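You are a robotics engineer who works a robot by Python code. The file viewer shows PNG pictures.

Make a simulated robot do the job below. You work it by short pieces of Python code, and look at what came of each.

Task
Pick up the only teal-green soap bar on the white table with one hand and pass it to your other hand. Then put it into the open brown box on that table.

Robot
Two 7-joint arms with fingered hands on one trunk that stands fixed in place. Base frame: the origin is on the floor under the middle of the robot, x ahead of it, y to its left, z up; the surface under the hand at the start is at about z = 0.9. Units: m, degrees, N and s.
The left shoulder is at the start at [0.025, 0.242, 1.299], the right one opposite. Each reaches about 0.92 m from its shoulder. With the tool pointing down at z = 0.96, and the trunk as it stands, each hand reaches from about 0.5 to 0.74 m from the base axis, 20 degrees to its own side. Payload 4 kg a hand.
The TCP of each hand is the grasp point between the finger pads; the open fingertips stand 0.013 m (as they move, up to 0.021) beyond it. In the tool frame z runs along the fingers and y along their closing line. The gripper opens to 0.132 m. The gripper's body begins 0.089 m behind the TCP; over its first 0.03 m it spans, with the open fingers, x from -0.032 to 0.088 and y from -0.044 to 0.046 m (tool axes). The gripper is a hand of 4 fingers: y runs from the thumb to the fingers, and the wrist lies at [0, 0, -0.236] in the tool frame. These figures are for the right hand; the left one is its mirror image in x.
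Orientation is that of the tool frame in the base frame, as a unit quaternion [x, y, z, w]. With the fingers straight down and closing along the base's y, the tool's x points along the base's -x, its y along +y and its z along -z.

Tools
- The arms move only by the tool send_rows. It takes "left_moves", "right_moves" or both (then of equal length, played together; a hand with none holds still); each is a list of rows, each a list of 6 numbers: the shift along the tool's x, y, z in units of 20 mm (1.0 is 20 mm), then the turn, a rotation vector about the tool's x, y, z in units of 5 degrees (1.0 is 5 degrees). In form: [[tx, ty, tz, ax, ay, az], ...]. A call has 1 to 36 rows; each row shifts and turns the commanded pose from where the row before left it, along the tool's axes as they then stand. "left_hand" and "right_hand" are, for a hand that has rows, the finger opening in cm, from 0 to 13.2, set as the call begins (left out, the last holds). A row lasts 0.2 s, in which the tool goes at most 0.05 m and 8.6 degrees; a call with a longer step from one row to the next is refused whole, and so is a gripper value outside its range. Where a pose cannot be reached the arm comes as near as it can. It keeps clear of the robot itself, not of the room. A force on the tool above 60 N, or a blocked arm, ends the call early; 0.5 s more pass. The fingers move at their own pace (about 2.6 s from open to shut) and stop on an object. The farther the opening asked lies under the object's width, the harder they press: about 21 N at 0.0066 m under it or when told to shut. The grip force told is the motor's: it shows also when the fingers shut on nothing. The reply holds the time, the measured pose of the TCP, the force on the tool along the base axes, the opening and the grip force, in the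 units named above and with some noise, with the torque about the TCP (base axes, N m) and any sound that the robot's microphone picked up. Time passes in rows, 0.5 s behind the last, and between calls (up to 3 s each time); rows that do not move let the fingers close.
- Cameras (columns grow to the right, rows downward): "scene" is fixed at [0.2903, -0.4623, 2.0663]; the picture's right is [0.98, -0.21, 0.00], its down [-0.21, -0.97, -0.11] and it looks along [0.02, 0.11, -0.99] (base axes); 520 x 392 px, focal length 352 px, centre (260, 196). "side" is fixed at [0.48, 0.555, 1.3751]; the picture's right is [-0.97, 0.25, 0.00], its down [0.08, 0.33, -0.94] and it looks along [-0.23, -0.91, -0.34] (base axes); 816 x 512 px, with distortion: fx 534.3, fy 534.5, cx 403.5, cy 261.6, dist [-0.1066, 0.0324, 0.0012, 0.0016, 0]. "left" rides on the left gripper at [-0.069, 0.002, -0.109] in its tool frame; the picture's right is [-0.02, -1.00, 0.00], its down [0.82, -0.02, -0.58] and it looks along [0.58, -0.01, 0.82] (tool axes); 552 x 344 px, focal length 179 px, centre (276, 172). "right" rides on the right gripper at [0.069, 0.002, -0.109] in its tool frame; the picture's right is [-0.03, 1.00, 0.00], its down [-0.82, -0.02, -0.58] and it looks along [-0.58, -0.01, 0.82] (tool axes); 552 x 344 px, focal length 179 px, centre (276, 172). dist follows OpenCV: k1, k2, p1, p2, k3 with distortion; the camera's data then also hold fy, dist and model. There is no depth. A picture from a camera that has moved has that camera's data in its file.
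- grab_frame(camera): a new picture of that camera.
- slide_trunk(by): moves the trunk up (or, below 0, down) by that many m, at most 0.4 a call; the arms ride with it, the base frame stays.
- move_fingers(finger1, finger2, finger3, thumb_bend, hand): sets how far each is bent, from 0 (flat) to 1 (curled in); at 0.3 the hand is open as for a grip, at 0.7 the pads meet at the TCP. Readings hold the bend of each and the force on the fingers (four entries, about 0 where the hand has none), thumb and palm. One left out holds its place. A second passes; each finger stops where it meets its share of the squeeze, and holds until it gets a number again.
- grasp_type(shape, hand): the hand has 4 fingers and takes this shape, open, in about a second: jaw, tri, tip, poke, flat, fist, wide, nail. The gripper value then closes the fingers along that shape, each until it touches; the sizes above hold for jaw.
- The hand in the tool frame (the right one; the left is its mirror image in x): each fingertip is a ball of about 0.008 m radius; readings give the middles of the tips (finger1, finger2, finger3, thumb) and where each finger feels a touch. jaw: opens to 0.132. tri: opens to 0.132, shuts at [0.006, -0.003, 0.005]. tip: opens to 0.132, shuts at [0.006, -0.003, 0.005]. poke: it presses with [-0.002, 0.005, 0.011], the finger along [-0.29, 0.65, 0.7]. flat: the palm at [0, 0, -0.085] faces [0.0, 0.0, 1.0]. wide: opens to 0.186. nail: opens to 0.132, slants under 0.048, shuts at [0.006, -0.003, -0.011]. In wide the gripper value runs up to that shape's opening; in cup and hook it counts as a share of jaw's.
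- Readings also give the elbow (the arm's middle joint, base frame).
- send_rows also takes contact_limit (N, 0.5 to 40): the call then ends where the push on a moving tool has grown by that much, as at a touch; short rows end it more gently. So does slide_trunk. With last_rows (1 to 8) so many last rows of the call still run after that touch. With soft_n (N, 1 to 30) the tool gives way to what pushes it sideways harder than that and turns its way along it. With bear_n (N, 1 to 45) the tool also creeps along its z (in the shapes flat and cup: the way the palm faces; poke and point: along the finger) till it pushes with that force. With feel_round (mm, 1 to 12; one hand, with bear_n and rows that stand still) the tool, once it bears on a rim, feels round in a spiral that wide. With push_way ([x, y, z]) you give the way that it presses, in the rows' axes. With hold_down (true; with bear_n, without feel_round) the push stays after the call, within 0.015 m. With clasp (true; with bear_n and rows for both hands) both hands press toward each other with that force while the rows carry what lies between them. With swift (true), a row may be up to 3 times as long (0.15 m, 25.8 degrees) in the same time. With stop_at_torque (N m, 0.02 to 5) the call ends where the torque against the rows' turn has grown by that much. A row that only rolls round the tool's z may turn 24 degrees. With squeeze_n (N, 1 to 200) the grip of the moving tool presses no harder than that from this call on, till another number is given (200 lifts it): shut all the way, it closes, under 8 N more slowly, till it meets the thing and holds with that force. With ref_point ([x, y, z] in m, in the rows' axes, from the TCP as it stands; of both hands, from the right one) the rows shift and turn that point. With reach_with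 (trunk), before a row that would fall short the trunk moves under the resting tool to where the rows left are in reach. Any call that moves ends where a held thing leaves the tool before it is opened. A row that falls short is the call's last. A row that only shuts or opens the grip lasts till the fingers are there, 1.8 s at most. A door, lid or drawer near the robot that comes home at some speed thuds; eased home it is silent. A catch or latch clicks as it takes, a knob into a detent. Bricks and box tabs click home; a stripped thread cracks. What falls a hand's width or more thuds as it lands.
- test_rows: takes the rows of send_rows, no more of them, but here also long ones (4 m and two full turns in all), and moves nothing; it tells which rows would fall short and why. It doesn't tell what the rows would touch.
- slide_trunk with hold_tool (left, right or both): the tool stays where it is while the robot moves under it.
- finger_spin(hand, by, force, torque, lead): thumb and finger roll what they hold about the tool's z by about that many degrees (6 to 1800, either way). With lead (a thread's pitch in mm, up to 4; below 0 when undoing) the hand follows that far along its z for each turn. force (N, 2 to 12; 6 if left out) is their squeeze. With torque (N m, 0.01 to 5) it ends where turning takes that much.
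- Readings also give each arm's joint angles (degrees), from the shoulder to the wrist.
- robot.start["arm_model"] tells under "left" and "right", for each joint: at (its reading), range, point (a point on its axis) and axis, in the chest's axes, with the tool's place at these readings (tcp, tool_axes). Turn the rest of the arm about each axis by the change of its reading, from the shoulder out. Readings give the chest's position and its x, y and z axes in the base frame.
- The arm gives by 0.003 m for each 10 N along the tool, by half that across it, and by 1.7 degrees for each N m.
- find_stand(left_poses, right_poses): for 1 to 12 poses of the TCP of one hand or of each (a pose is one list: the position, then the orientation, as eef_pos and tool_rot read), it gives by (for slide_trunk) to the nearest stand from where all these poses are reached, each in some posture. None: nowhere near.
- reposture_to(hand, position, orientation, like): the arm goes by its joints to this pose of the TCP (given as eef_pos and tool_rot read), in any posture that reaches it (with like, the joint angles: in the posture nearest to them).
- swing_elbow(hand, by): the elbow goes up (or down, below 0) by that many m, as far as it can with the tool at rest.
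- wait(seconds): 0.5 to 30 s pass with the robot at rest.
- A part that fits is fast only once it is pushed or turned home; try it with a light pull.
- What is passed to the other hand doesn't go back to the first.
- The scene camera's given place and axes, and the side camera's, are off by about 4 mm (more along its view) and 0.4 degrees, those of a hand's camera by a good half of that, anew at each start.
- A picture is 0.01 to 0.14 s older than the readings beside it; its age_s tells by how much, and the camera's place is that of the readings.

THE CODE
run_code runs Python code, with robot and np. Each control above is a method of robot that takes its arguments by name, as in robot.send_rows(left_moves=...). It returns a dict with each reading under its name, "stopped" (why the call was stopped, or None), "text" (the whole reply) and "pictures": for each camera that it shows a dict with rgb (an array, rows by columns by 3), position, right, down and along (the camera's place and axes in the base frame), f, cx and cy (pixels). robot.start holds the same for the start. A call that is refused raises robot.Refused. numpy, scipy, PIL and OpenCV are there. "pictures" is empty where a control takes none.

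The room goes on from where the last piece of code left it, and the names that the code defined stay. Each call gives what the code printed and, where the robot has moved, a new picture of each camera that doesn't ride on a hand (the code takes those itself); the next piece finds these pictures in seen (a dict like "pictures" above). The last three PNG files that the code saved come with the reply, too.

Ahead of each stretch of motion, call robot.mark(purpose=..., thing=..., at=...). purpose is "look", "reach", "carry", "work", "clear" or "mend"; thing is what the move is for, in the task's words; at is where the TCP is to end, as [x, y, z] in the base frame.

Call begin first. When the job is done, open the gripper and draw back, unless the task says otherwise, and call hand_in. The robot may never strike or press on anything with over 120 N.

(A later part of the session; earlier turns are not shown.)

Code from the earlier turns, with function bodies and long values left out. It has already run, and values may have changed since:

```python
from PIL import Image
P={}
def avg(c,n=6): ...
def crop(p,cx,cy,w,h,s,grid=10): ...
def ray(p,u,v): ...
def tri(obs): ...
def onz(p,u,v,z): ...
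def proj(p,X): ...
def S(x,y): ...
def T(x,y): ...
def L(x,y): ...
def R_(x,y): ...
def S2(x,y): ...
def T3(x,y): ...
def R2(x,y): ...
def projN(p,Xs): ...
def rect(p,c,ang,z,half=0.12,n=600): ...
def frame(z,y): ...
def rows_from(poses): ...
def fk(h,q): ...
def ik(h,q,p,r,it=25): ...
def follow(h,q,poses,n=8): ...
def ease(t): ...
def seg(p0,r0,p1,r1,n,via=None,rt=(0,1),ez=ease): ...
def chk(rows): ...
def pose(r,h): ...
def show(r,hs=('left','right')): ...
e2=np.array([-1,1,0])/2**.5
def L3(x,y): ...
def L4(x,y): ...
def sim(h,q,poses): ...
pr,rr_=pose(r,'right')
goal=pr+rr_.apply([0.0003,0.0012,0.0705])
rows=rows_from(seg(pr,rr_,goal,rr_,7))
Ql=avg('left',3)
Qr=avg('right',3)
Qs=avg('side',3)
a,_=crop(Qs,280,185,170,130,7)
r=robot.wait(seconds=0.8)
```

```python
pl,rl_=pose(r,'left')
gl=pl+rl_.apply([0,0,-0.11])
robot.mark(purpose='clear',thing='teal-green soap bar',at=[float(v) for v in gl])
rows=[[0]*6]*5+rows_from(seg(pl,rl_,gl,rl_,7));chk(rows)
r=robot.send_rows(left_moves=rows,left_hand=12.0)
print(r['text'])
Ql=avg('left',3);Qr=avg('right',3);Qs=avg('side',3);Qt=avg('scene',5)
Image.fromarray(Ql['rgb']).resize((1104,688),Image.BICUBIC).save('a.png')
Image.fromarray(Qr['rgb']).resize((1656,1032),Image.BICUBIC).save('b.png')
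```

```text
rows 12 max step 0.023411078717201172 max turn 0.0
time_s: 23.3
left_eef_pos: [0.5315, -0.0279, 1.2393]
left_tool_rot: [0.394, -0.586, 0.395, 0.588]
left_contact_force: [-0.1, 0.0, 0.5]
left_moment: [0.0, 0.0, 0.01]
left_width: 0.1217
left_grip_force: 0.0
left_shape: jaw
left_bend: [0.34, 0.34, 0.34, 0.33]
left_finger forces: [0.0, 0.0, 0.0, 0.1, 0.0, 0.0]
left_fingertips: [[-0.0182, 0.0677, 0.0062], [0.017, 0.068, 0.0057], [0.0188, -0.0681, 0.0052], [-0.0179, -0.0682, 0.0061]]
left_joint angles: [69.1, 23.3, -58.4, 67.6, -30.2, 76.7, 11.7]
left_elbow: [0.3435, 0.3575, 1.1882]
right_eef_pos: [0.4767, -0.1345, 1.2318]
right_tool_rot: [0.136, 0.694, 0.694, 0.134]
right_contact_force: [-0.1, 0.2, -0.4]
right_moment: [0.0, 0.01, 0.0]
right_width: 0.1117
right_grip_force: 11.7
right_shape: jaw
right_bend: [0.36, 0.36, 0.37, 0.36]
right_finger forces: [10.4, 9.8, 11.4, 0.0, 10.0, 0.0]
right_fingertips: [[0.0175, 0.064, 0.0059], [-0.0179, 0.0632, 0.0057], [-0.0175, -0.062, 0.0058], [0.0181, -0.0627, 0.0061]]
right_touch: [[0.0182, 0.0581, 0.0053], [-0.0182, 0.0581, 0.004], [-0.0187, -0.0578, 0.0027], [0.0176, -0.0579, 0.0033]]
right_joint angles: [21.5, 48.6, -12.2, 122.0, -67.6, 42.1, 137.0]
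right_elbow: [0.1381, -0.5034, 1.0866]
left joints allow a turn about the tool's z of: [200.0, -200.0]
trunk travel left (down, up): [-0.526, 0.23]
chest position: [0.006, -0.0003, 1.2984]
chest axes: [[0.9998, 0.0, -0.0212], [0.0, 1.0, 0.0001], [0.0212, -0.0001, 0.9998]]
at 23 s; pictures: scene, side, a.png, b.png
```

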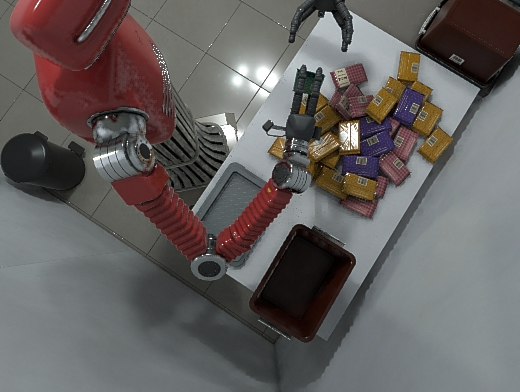

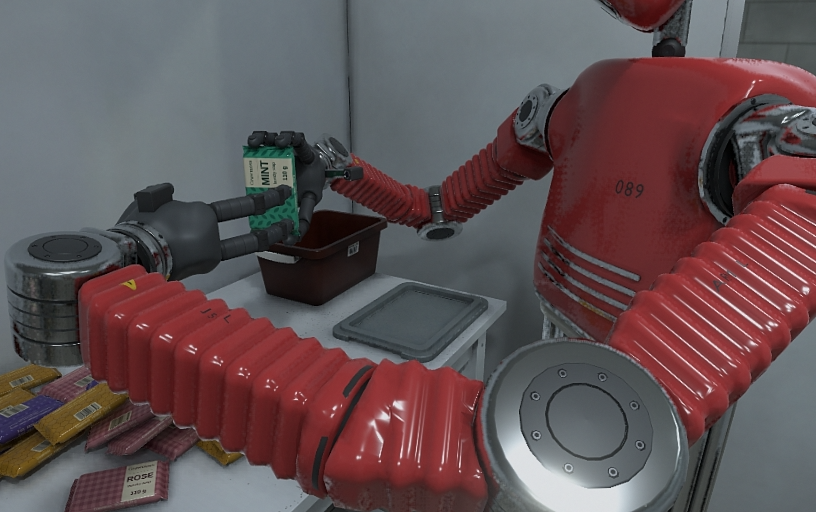

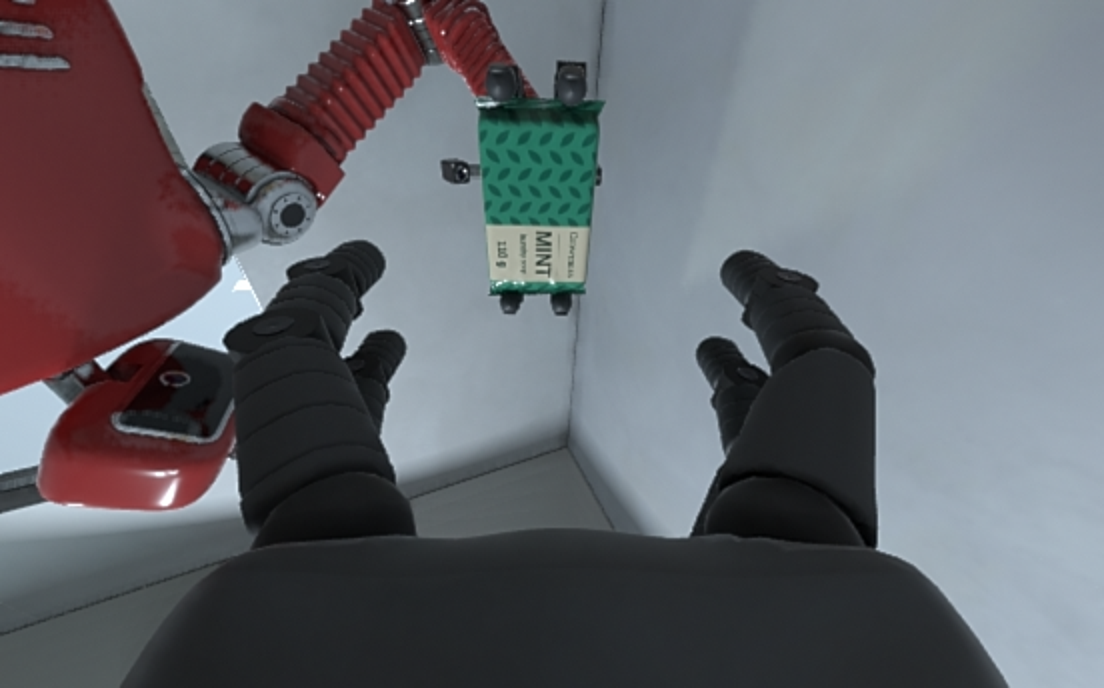

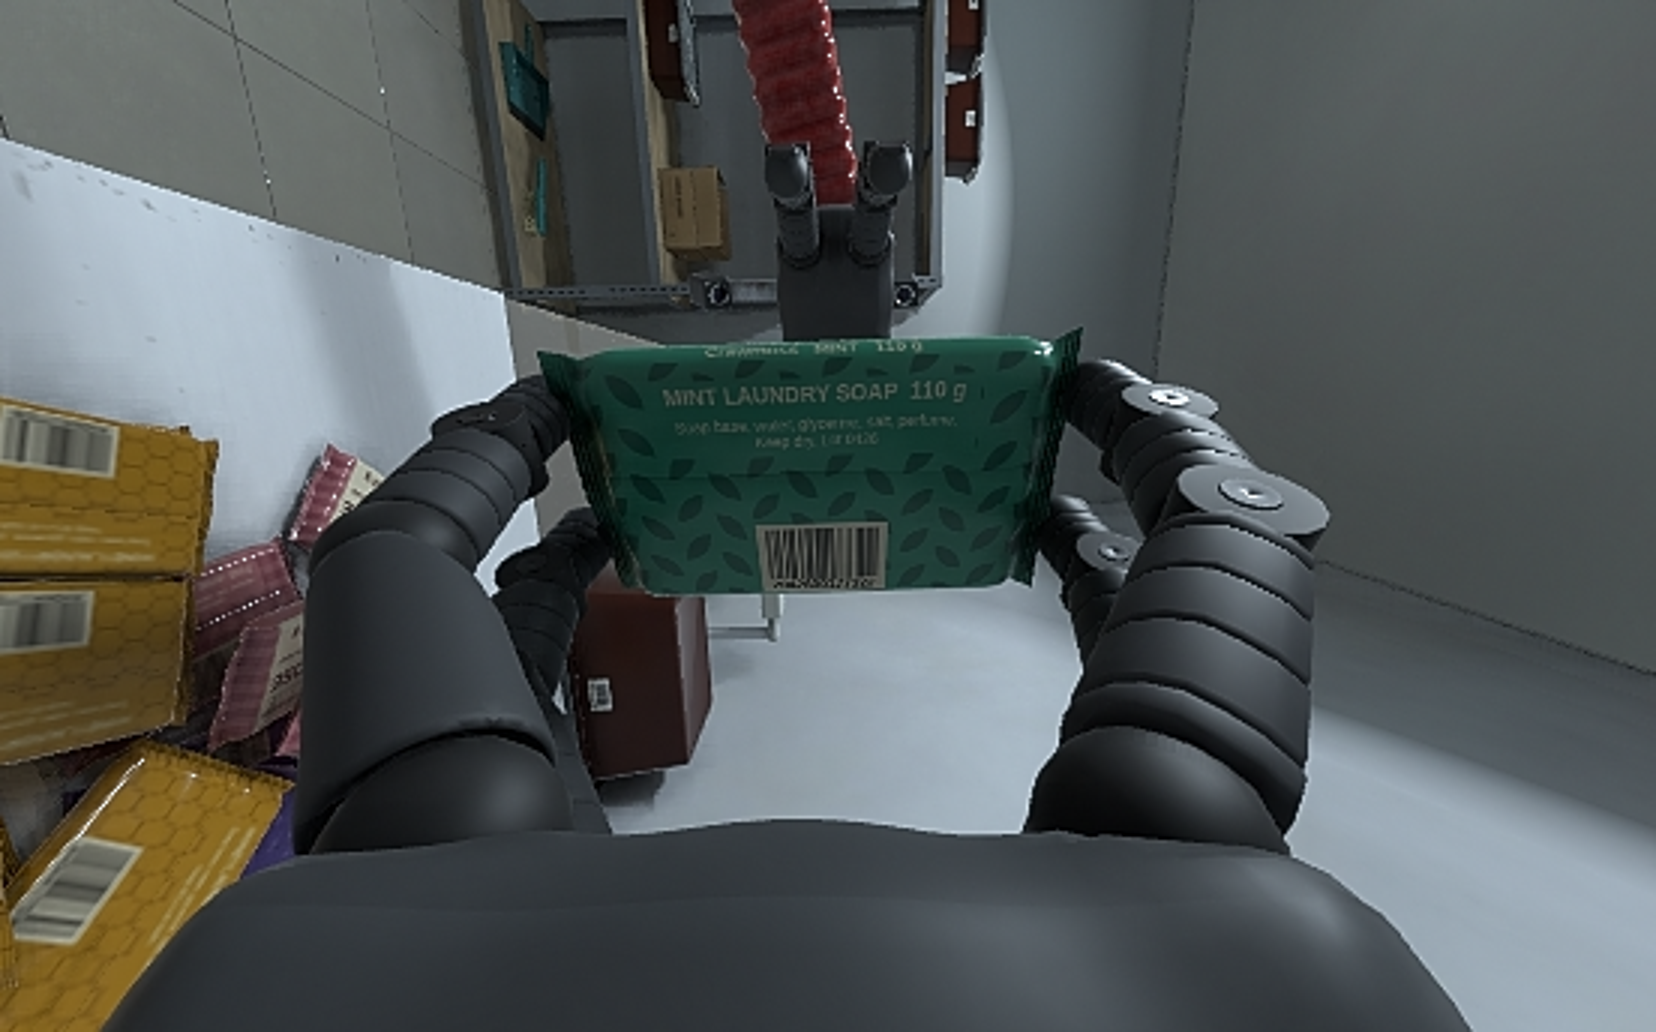

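```python
cb=[0.376,-0.625]
ims=[rect(p,cb,np.radians(45),z,half=0.18,n=540) for z in (1.036,0.903) for p in (Qt,P['right'],P['side'])]
Image.fromarray(np.vstack([np.hstack(ims[:3]),np.hstack(ims[3:])])).save('a.png')
```

```text
at 23 s; pictures: a.png
```

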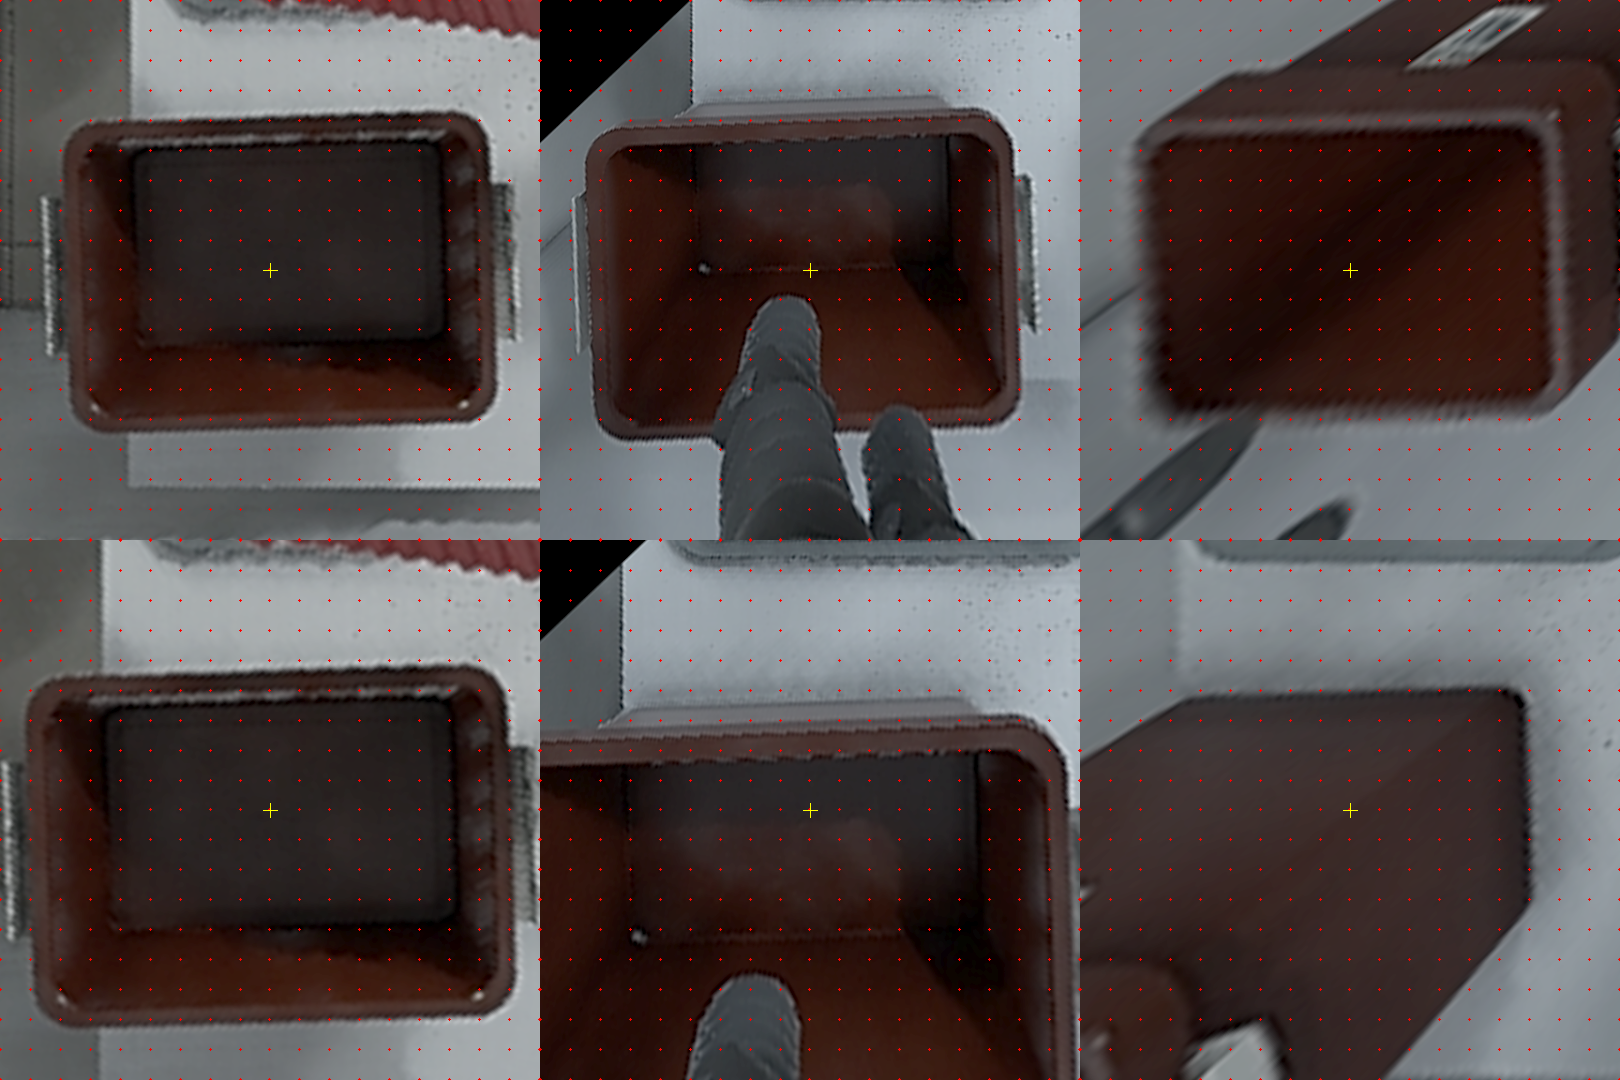

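```python
ang=np.radians(46.7);b1=np.array([np.cos(ang),np.sin(ang),0]);b2=np.array([-np.sin(ang),np.cos(ang),0])
cB=np.array([0.376,-0.625,0])-0.002*e2
rB=frame([0,0,-1],b1);pB=cB-0.019*b2
pr,rr_=pose(r,'right')
pOver=pB+[0,0,1.075]
n=20
Rp=seg(pr,rr_,pOver,rB,n,via=[np.array([0.47,-0.30,1.22]),pB+[0,0,1.2]],rt=(0,0.88))
rows=rows_from(Rp);chk(rows)
full=rows+rows_from([(pOver,rB),(pB+[0,0,0.918],rB)])
print(robot.test_rows(right_moves=full)['text'])
q=sim('right',r['right_joint angles'],Rp[::2]+[(pB+[0,0,z],rB) for z in (1.0,0.918)])
for p,_ in Rp[::2]:print(p)
```

```text
rows 20 max step 0.050286720647360984 max turn 7.814488202252595
every row is in reach
right fingertips at the last pose, as now bent (base frame): [[0.423, -0.58, 0.912], [0.449, -0.604, 0.912], [0.362, -0.696, 0.912], [0.335, -0.672, 0.912]]
right [ 22.  52. -11. 122. -67.  44. 139.] elbow [ 0.1316 -0.5168  1.1005] wrist [ 0.3853 -0.3667  1.244 ] 0.0
right [ 22.  60.  -8. 121. -65.  49. 143.] elbow [ 0.1165 -0.5469  1.1413] wrist [ 0.3783 -0.4026  1.2758] 0.0
right [ 19.  71.  -3. 118. -61.  58. 145.] elbow [ 0.0898 -0.5767  1.1993] wrist [ 0.37   -0.4552  1.3185] 0.0
right [ 10.  83.   8. 110. -57.  69. 142.] elbow [ 0.0614 -0.5933  1.2614] wrist [ 0.3642 -0.5151  1.3599] 0.0
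right [ -5.  87.  23. 101. -63.  84. 140.] elbow [ 0.0523 -0.5959  1.288 ] wrist [ 0.3638 -0.5703  1.3871] 0.0
right [ -7.  90.  24.  93. -72.  93. 135.] elbow [ 0.0542 -0.5959  1.3037] wrist [ 0.3696 -0.6107  1.3919] 0.0
right [-10.  93.  21.  88. -79.  94. 132.] elbow [ 0.0585 -0.5949  1.3196] wrist [ 0.3796 -0.6314  1.3752] 0.0
right [-14.  95.  18.  86. -83.  91. 131.] elbow [ 0.0643 -0.5935  1.3306] wrist [ 0.3889 -0.6364  1.3469] 0.0
right [-17.  96.  16.  86. -84.  88. 131.] elbow [ 0.0668 -0.5932  1.3304] wrist [ 0.3914 -0.6387  1.3216] 0.0
right [-18.  96.  16.  86. -85.  86. 131.] elbow [ 0.0671 -0.5933  1.3285] wrist [ 0.3912 -0.6395  1.3114] 0.0
right [-31.  99.  13.  85. -81.  72. 130.] elbow [ 0.0818 -0.5908  1.3332] wrist [ 0.3912 -0.6395  1.2364] 0.0
right [-52. 106.  16.  80. -71.  54. 127.] elbow [ 0.1247 -0.5807  1.3361] wrist [ 0.3912 -0.6395  1.1544] 0.0
[ 0.4767 -0.1345  1.2318]
[ 0.476  -0.1488  1.2308]
[ 0.4724 -0.1912  1.2277]
[ 0.4638 -0.2609  1.222 ]
[ 0.4494 -0.3515  1.2121]
[ 0.4315 -0.449   1.1959]
[ 0.4139 -0.5357  1.1722]
[ 0.4007 -0.5971  1.1423]
[ 0.3936 -0.629   1.1107]
[ 0.3914 -0.6387  1.0853]
[ 0.3912 -0.6394  1.075 ]
at 23 s; pictures: scene, side
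```

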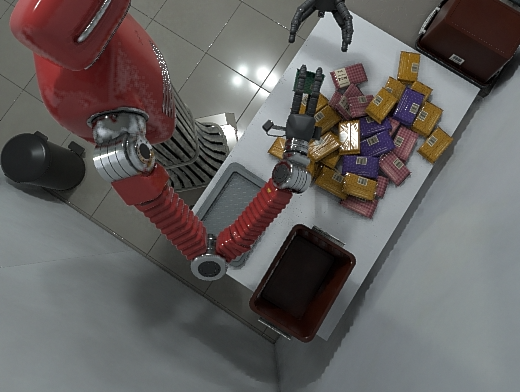

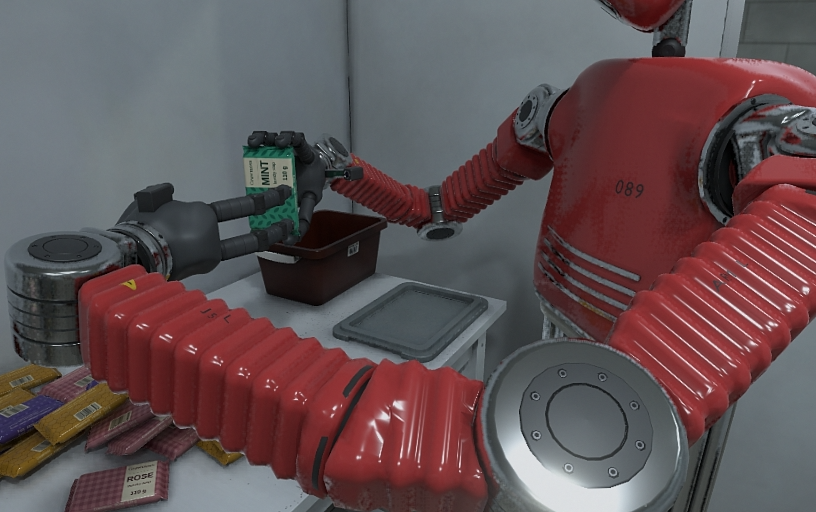

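```python
Rp=seg(pr,rr_,pOver,rB,22,via=[np.array([0.47,-0.30,1.22]),pB+[0,0,1.2]],rt=(0,0.88))
rows=rows_from(Rp);chk(rows)
robot.mark(purpose='carry',thing='teal-green soap bar, into the open brown box',at=[float(pB[0]),float(pB[1]),0.918])
r=robot.send_rows(right_moves=rows)
print('\n'.join(l for l in r['text'].split('\n') if not l.startswith('left')));print(pOver,rB.as_quat())
Qr=avg('right',4);Qs=avg('side',4)
pr,rr_=pose(r,'right')
Image.fromarray((255*(Qr['rgb']/255.)**.7).astype(np.uint8)).resize((1656,1032),Image.BICUBIC).save('a.png')
ims=[rect(Qr,pr,ang,z,half=0.18,n=720) for z in (1.036,0.903)]
Image.fromarray(np.hstack(ims)).save('b.png')
a,_=crop(Qs,318,190,190,240,4,20);Image.fromarray(a).save('c.png')
```

```text
rows 22 max step 0.04583887566236092 max turn 7.1112228139897375
time_s: 28.2
right_eef_pos: [0.3912, -0.6381, 1.0744]
right_tool_rot: [0.368, 0.93, 0.001, -0.001]
right_contact_force: [-0.2, 0.2, -0.1]
right_moment: [-0.01, 0.0, -0.02]
right_width: 0.1117
right_grip_force: 12.3
right_shape: jaw
right_bend: [0.36, 0.36, 0.37, 0.36]
right_finger forces: [10.5, 10.2, 11.2, 0.1, 9.5, 0.0]
right_fingertips: [[0.018, 0.0627, 0.0064], [-0.0186, 0.0633, 0.0064], [-0.0175, -0.062, 0.0058], [0.0181, -0.0627, 0.0061]]
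right_touch: [[0.0178, 0.0583, 0.0049], [-0.0185, 0.058, 0.0034], [-0.0174, -0.0579, 0.0026], [0.0181, -0.0579, 0.0031]]
right_joint angles: [-13.6, 97.3, 9.1, 86.1, -82.5, 84.7, 130.5]
right_elbow: [0.066, -0.5913, 1.3405]
right joints allow a turn about the tool's z of: [40.0, -300.0]
trunk travel left (down, up): [-0.526, 0.23]
chest position: [0.0062, 0.0004, 1.2978]
chest axes: [[0.9998, 0.0, -0.0213], [0.0, 1.0, 0.0], [0.0213, 0.0, 0.9998]]
[ 0.3912 -0.6394  1.075 ] [0.3689 0.9295 0.     0.    ]
at 28 s; pictures: scene, side, a.png, b.png, c.png
```

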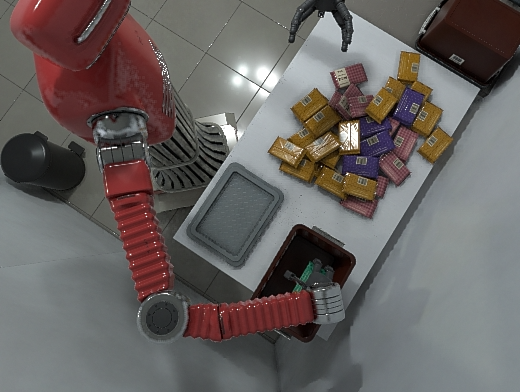

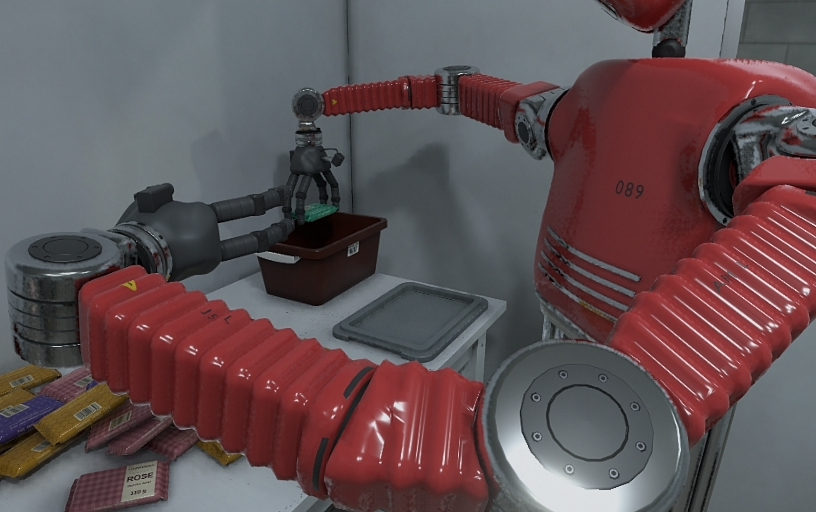

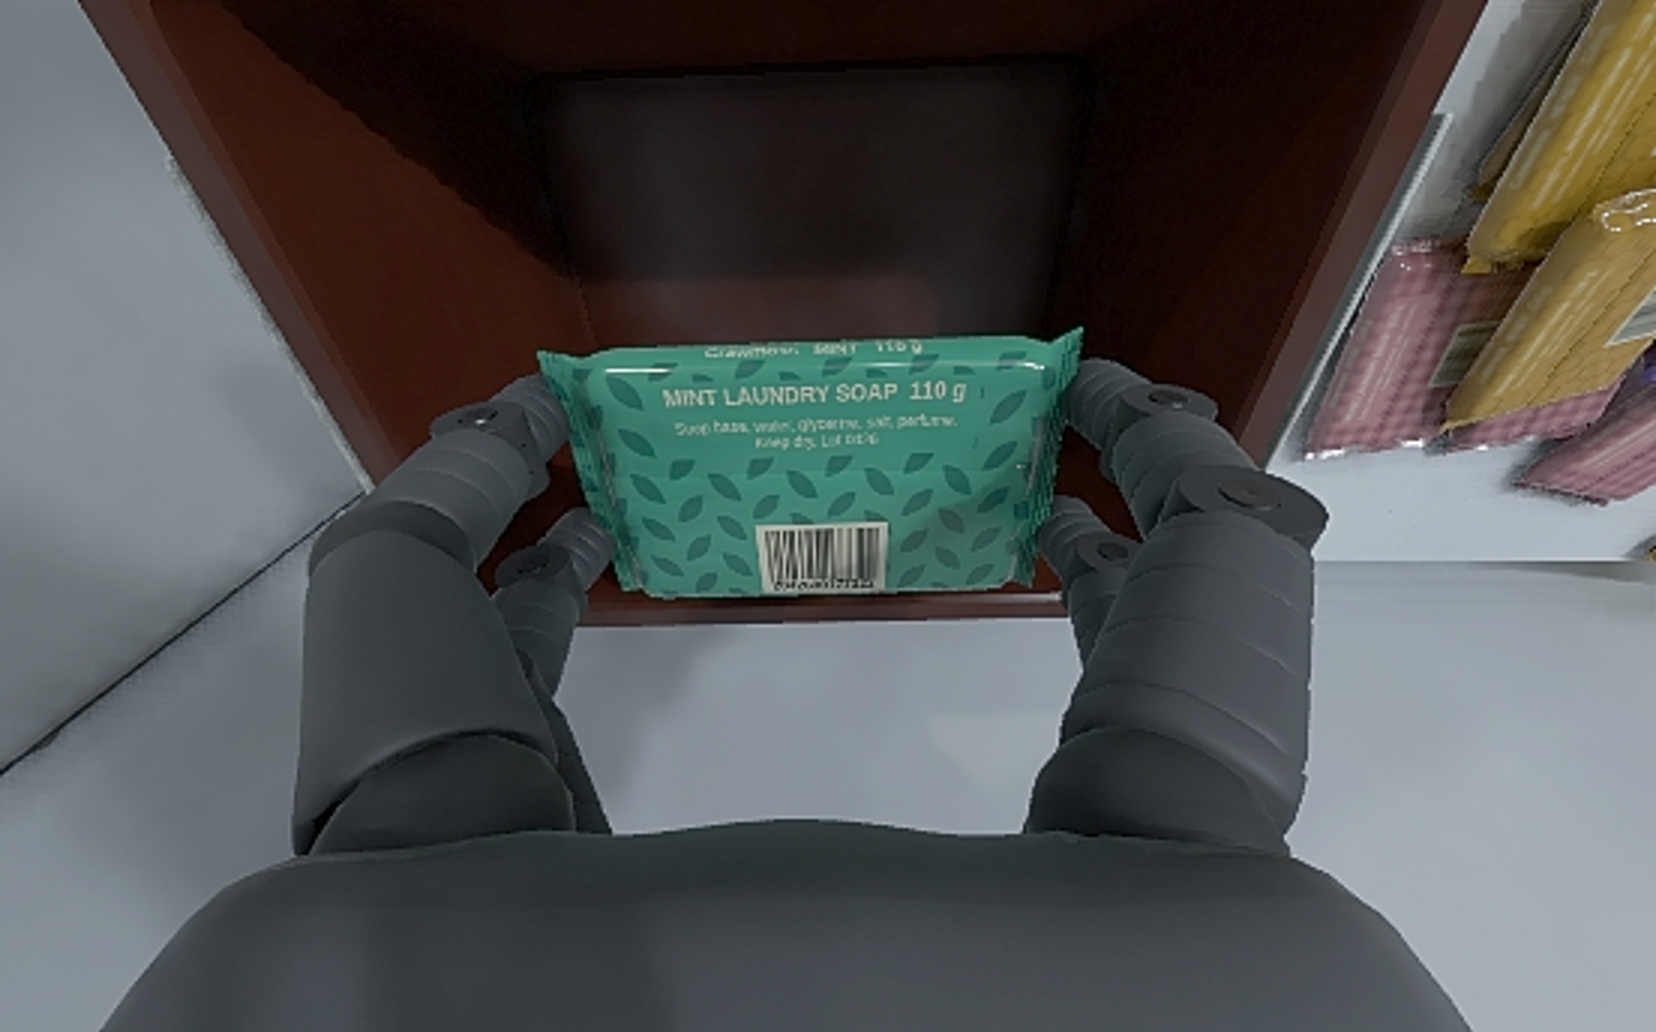

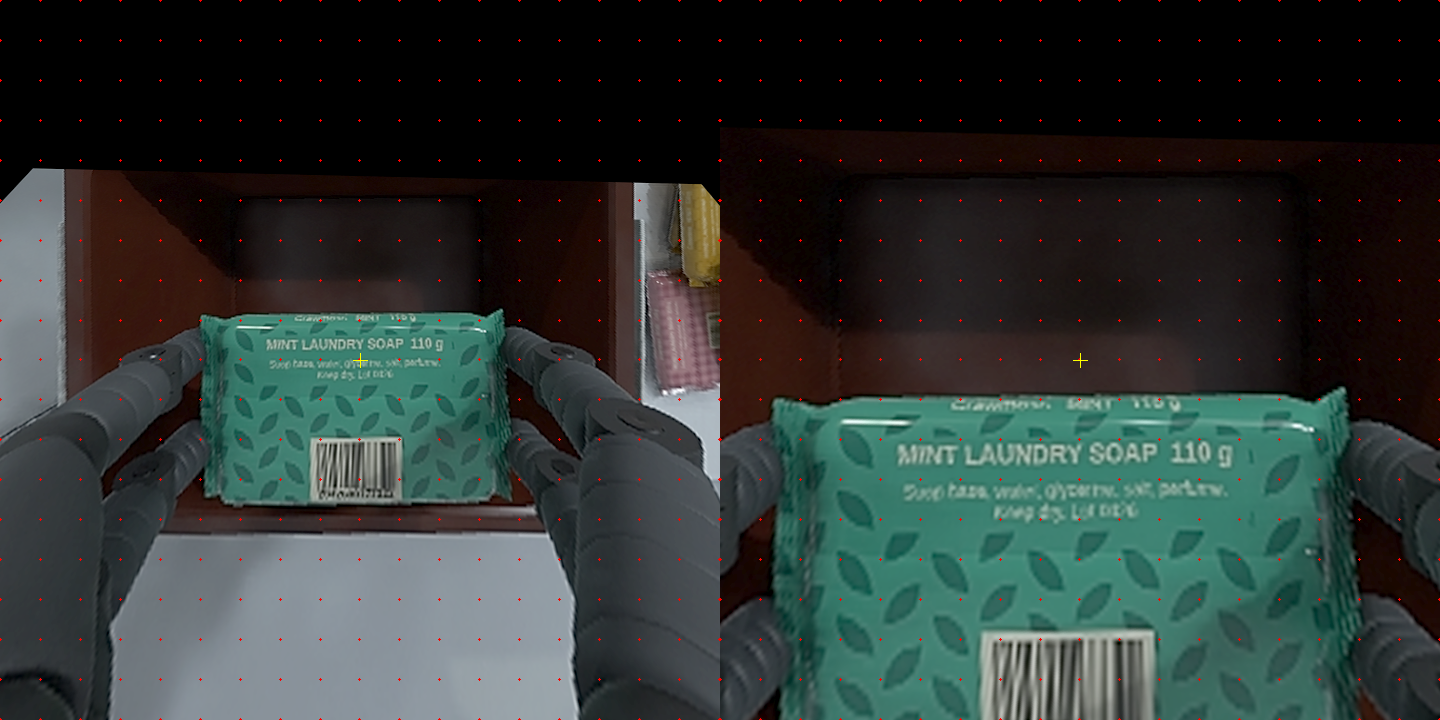

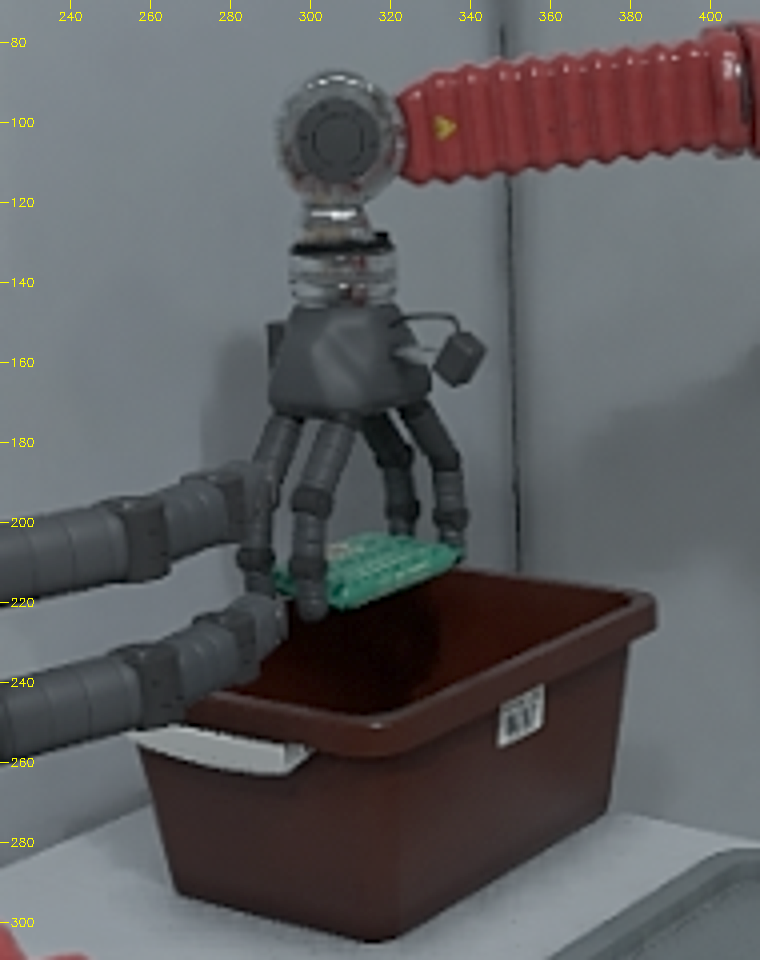

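```python
p1=np.array([pr[0],pr[1],0.932])-0.003*b1
rows=rows_from(seg(pr,rr_,p1,rB,10));chk(rows)
r=robot.send_rows(right_moves=rows);print(r['stopped'],r['right_eef_pos'],r['right_contact_force'],r['right_moment'])
if r['stopped'] is None and np.linalg.norm(r['right_contact_force'])<3:
    dz=r['right_eef_pos'][2]-0.912
    r=robot.send_rows(right_moves=[[0,0,dz/5/.02,0,0,0]]*5,contact_limit=3)
print('\n'.join(l for l in r['text'].split('\n') if not l.startswith('left')))
Qr=avg('right',4);Qs=avg('side',4)
Image.fromarray((255*(Qr['rgb']/255.)**.7).astype(np.uint8)).resize((1656,1032),Image.BICUBIC).save('a.png')
a,_=crop(Qs,318,220,190,180,5,20);Image.fromarray(a).save('c.png')
```

```text
rows 10 max step 0.021079876447455834 max turn 0.030080093017160255
None [0.3901, -0.6403, 0.9316] [-0.6, 0.9, 0.2] [0.01, 0.01, 0.0]
time_s: 32.3
right_eef_pos: [0.3896, -0.6413, 0.9172]
right_tool_rot: [0.369, 0.929, 0.0, 0.002]
right_contact_force: [0.5, 0.0, 3.5]
right_moment: [-0.1, 0.04, 0.0]
right_width: 0.1114
right_grip_force: 11.9
right_shape: jaw
right_bend: [0.36, 0.36, 0.37, 0.36]
right_finger forces: [11.5, 10.2, 13.7, 0.1, 9.7, 0.0]
right_fingertips: [[0.018, 0.0627, 0.0064], [-0.0186, 0.0633, 0.0064], [-0.0175, -0.062, 0.0058], [0.0181, -0.0627, 0.0061]]
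right_touch: [[0.0187, 0.0595, 0.0052], [-0.0188, 0.0586, 0.0045], [-0.0185, -0.0593, 0.0051], [0.0173, -0.0579, 0.0045]]
right_joint angles: [-50.4, 105.4, 13.6, 81.0, -71.4, 53.9, 127.0]
right_elbow: [0.1222, -0.5802, 1.336]
right joints allow a turn about the tool's z of: [100.0, -300.0]
trunk travel left (down, up): [-0.525, 0.231]
chest position: [0.006, 0.0005, 1.2978]
chest axes: [[0.9998, 0.0, -0.0211], [0.0, 1.0, -0.0001], [0.0211, 0.0001, 0.9998]]
stopped in row 5 (right hand): the force on the tool changed by as much as was asked; the commanded pose now lies on the row's line, as far along as the tool got
at 32 s; pictures: scene, side, a.png, c.png
```

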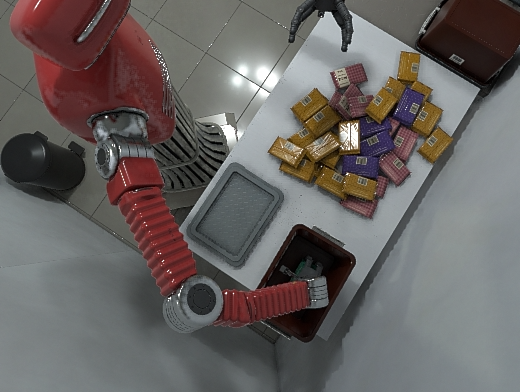

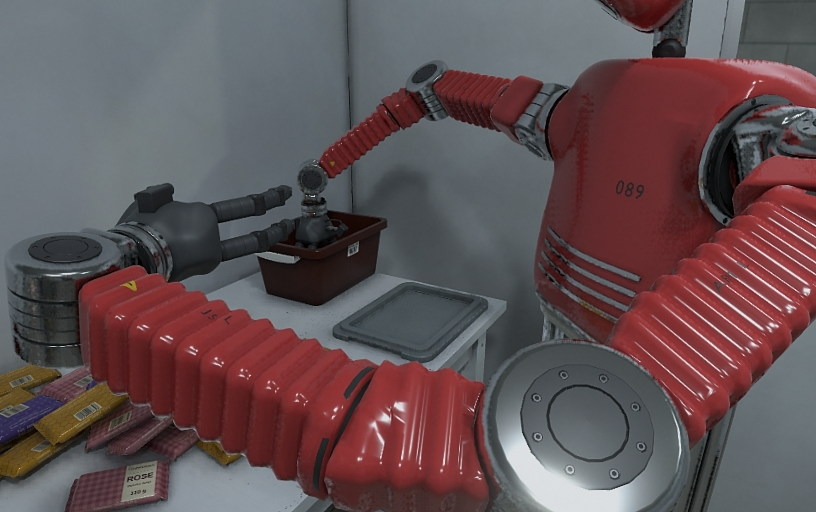

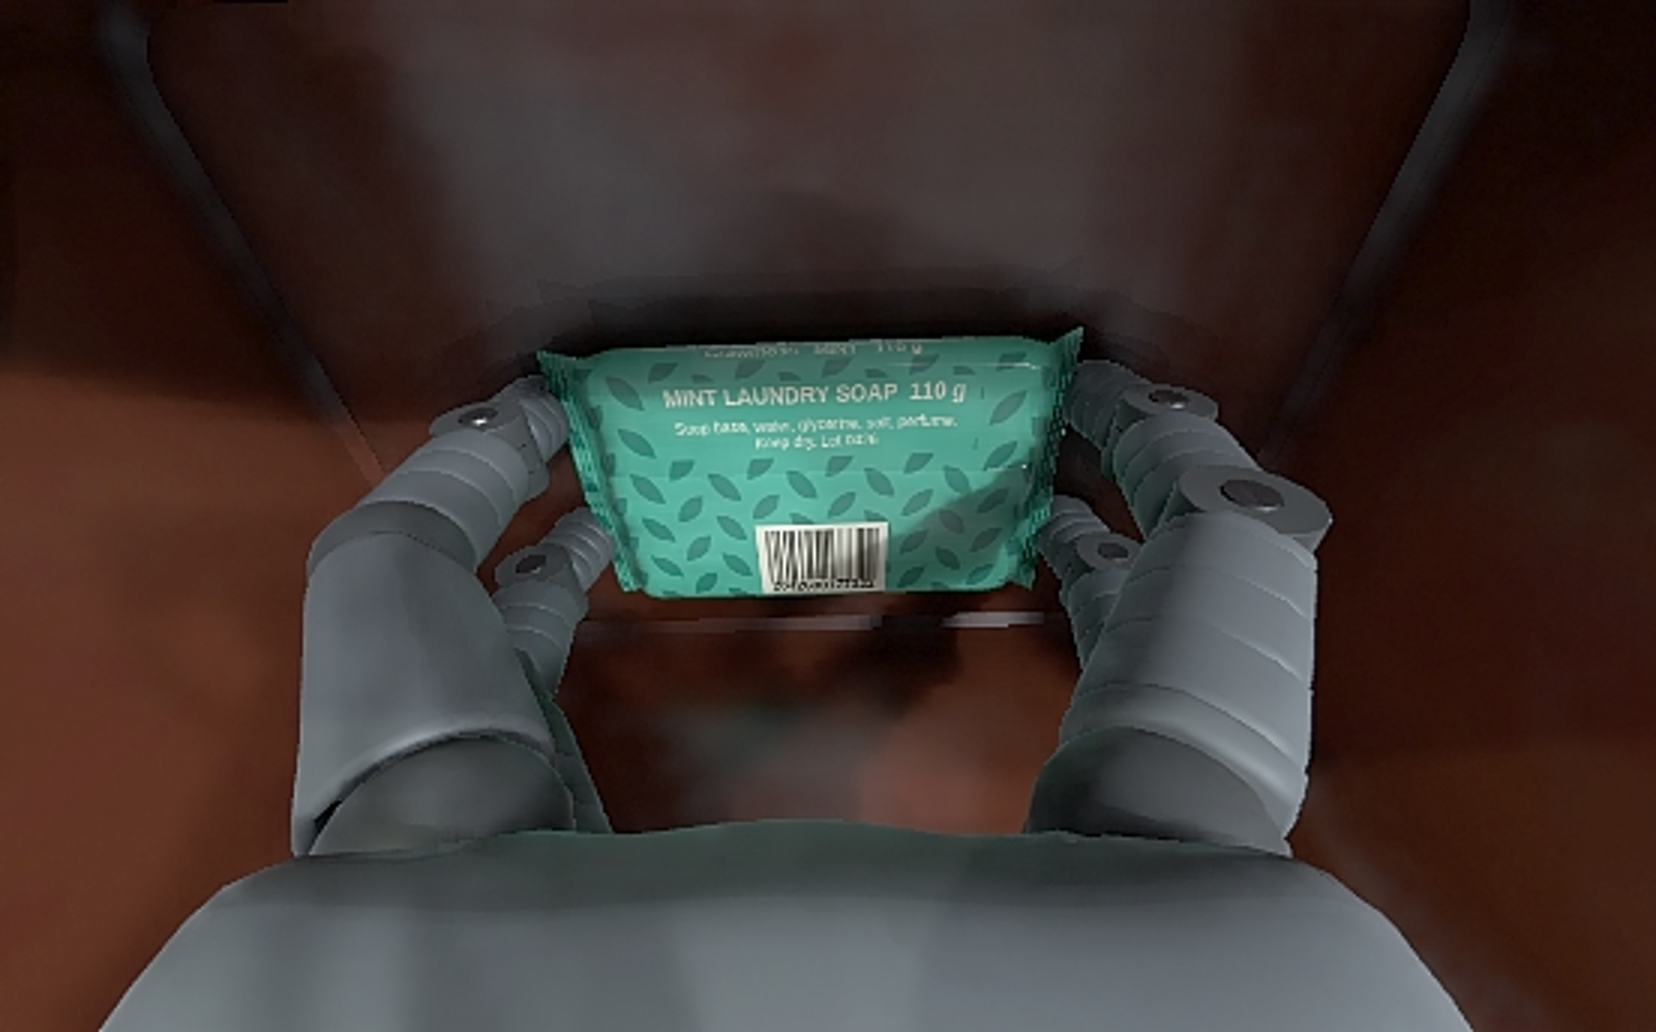

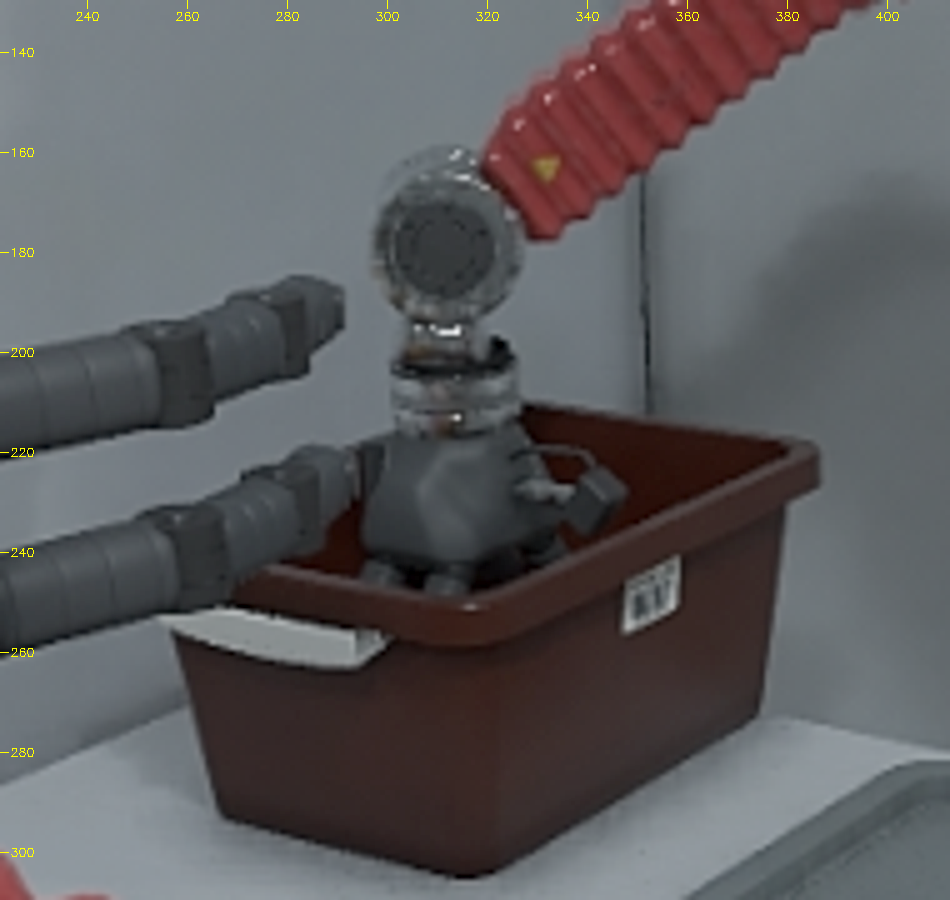

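```python
pr,rr_=pose(r,'right')
top=np.array([pr[0],pr[1],1.16])
robot.mark(purpose='clear',thing='teal-green soap bar',at=[float(v) for v in top])
r=robot.send_rows(right_moves=[[0,0,-0.06,0,0,0]]+[[0]*6]*4,right_hand=13.2)
print(r['stopped'],r['right_width'],r['right_finger forces'],r['right_contact_force'],r['right_fingertips'])
if r['right_width']>0.127 and max(r['right_finger forces'])<4:
    pr,rr_=pose(r,'right')
    rows=rows_from(seg(pr,rr_,top,rr_,12));chk(rows)
    r=robot.send_rows(right_moves=rows)
print(r['text'])
Qr=avg('right',4);Qs=avg('side',4);Qt=avg('scene',4)
Image.fromarray((255*(Qr['rgb']/255.)**.7).astype(np.uint8)).resize((1656,1032),Image.BICUBIC).save('a.png')
a,_=crop(P['scene'],320,190,300,320,3,50);b,_=crop(Qt,320,190,300,320,3,50)
Image.fromarray(np.hstack([a,b])).save('b.png')
```

```text
None 0.1314 [0.0, 0.1, 0.1, 0.0, 0.1, 0.1] [-0.5, -0.2, 0.7] [[0.0181, 0.0747, 0.0055], [-0.0183, 0.0737, 0.0052], [-0.018, -0.0732, 0.0054], [0.0175, -0.0732, 0.005]]
rows 12 max step 0.029908119440313206 max turn 0.0
time_s: 36.3
left_eef_pos: [0.5314, -0.0276, 1.2389]
left_tool_rot: [0.393, -0.585, 0.395, 0.589]
left_contact_force: [-0.5, 0.4, 0.5]
left_moment: [-0.01, -0.02, 0.01]
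left_width: 0.1217
left_grip_force: 0.1
left_shape: jaw
left_bend: [0.34, 0.34, 0.34, 0.33]
left_finger forces: [0.0, 0.1, 0.1, 0.0, 0.0, 0.0]
left_fingertips: [[-0.0182, 0.0677, 0.0062], [0.017, 0.068, 0.0057], [0.0188, -0.0681, 0.0052], [-0.0179, -0.0682, 0.0061]]
left_joint angles: [69.1, 23.3, -58.4, 67.6, -30.2, 76.7, 11.8]
left_elbow: [0.3407, 0.3585, 1.1834]
right_eef_pos: [0.3897, -0.6398, 1.1582]
right_tool_rot: [0.368, 0.93, 0.002, 0.001]
right_contact_force: [-0.4, -0.5, -0.1]
right_moment: [0.0, 0.01, -0.02]
right_width: 0.1319
right_grip_force: 0.0
right_shape: jaw
right_bend: [0.3, 0.3, 0.3, 0.3]
right_finger forces: [0.1, 0.0, 0.0, 0.0, 0.0, 0.0]
right_fingertips: [[0.0181, 0.0747, 0.0055], [-0.0183, 0.0737, 0.0052], [-0.018, -0.0732, 0.0054], [0.0175, -0.0732, 0.005]]
right_joint angles: [-4.3, 104.8, 4.2, 84.2, -75.2, 90.0, 128.6]
right_elbow: [0.0639, -0.5824, 1.388]
right joints allow a turn about the tool's z of: [70.0, -300.0]
trunk travel left (down, up): [-0.525, 0.231]
chest position: [0.0061, 0.0003, 1.2976]
chest axes: [[0.9998, 0.0, -0.0212], [0.0, 1.0, 0.0001], [0.0212, -0.0001, 0.9998]]
at 36 s; pictures: scene, side, a.png, b.png
```

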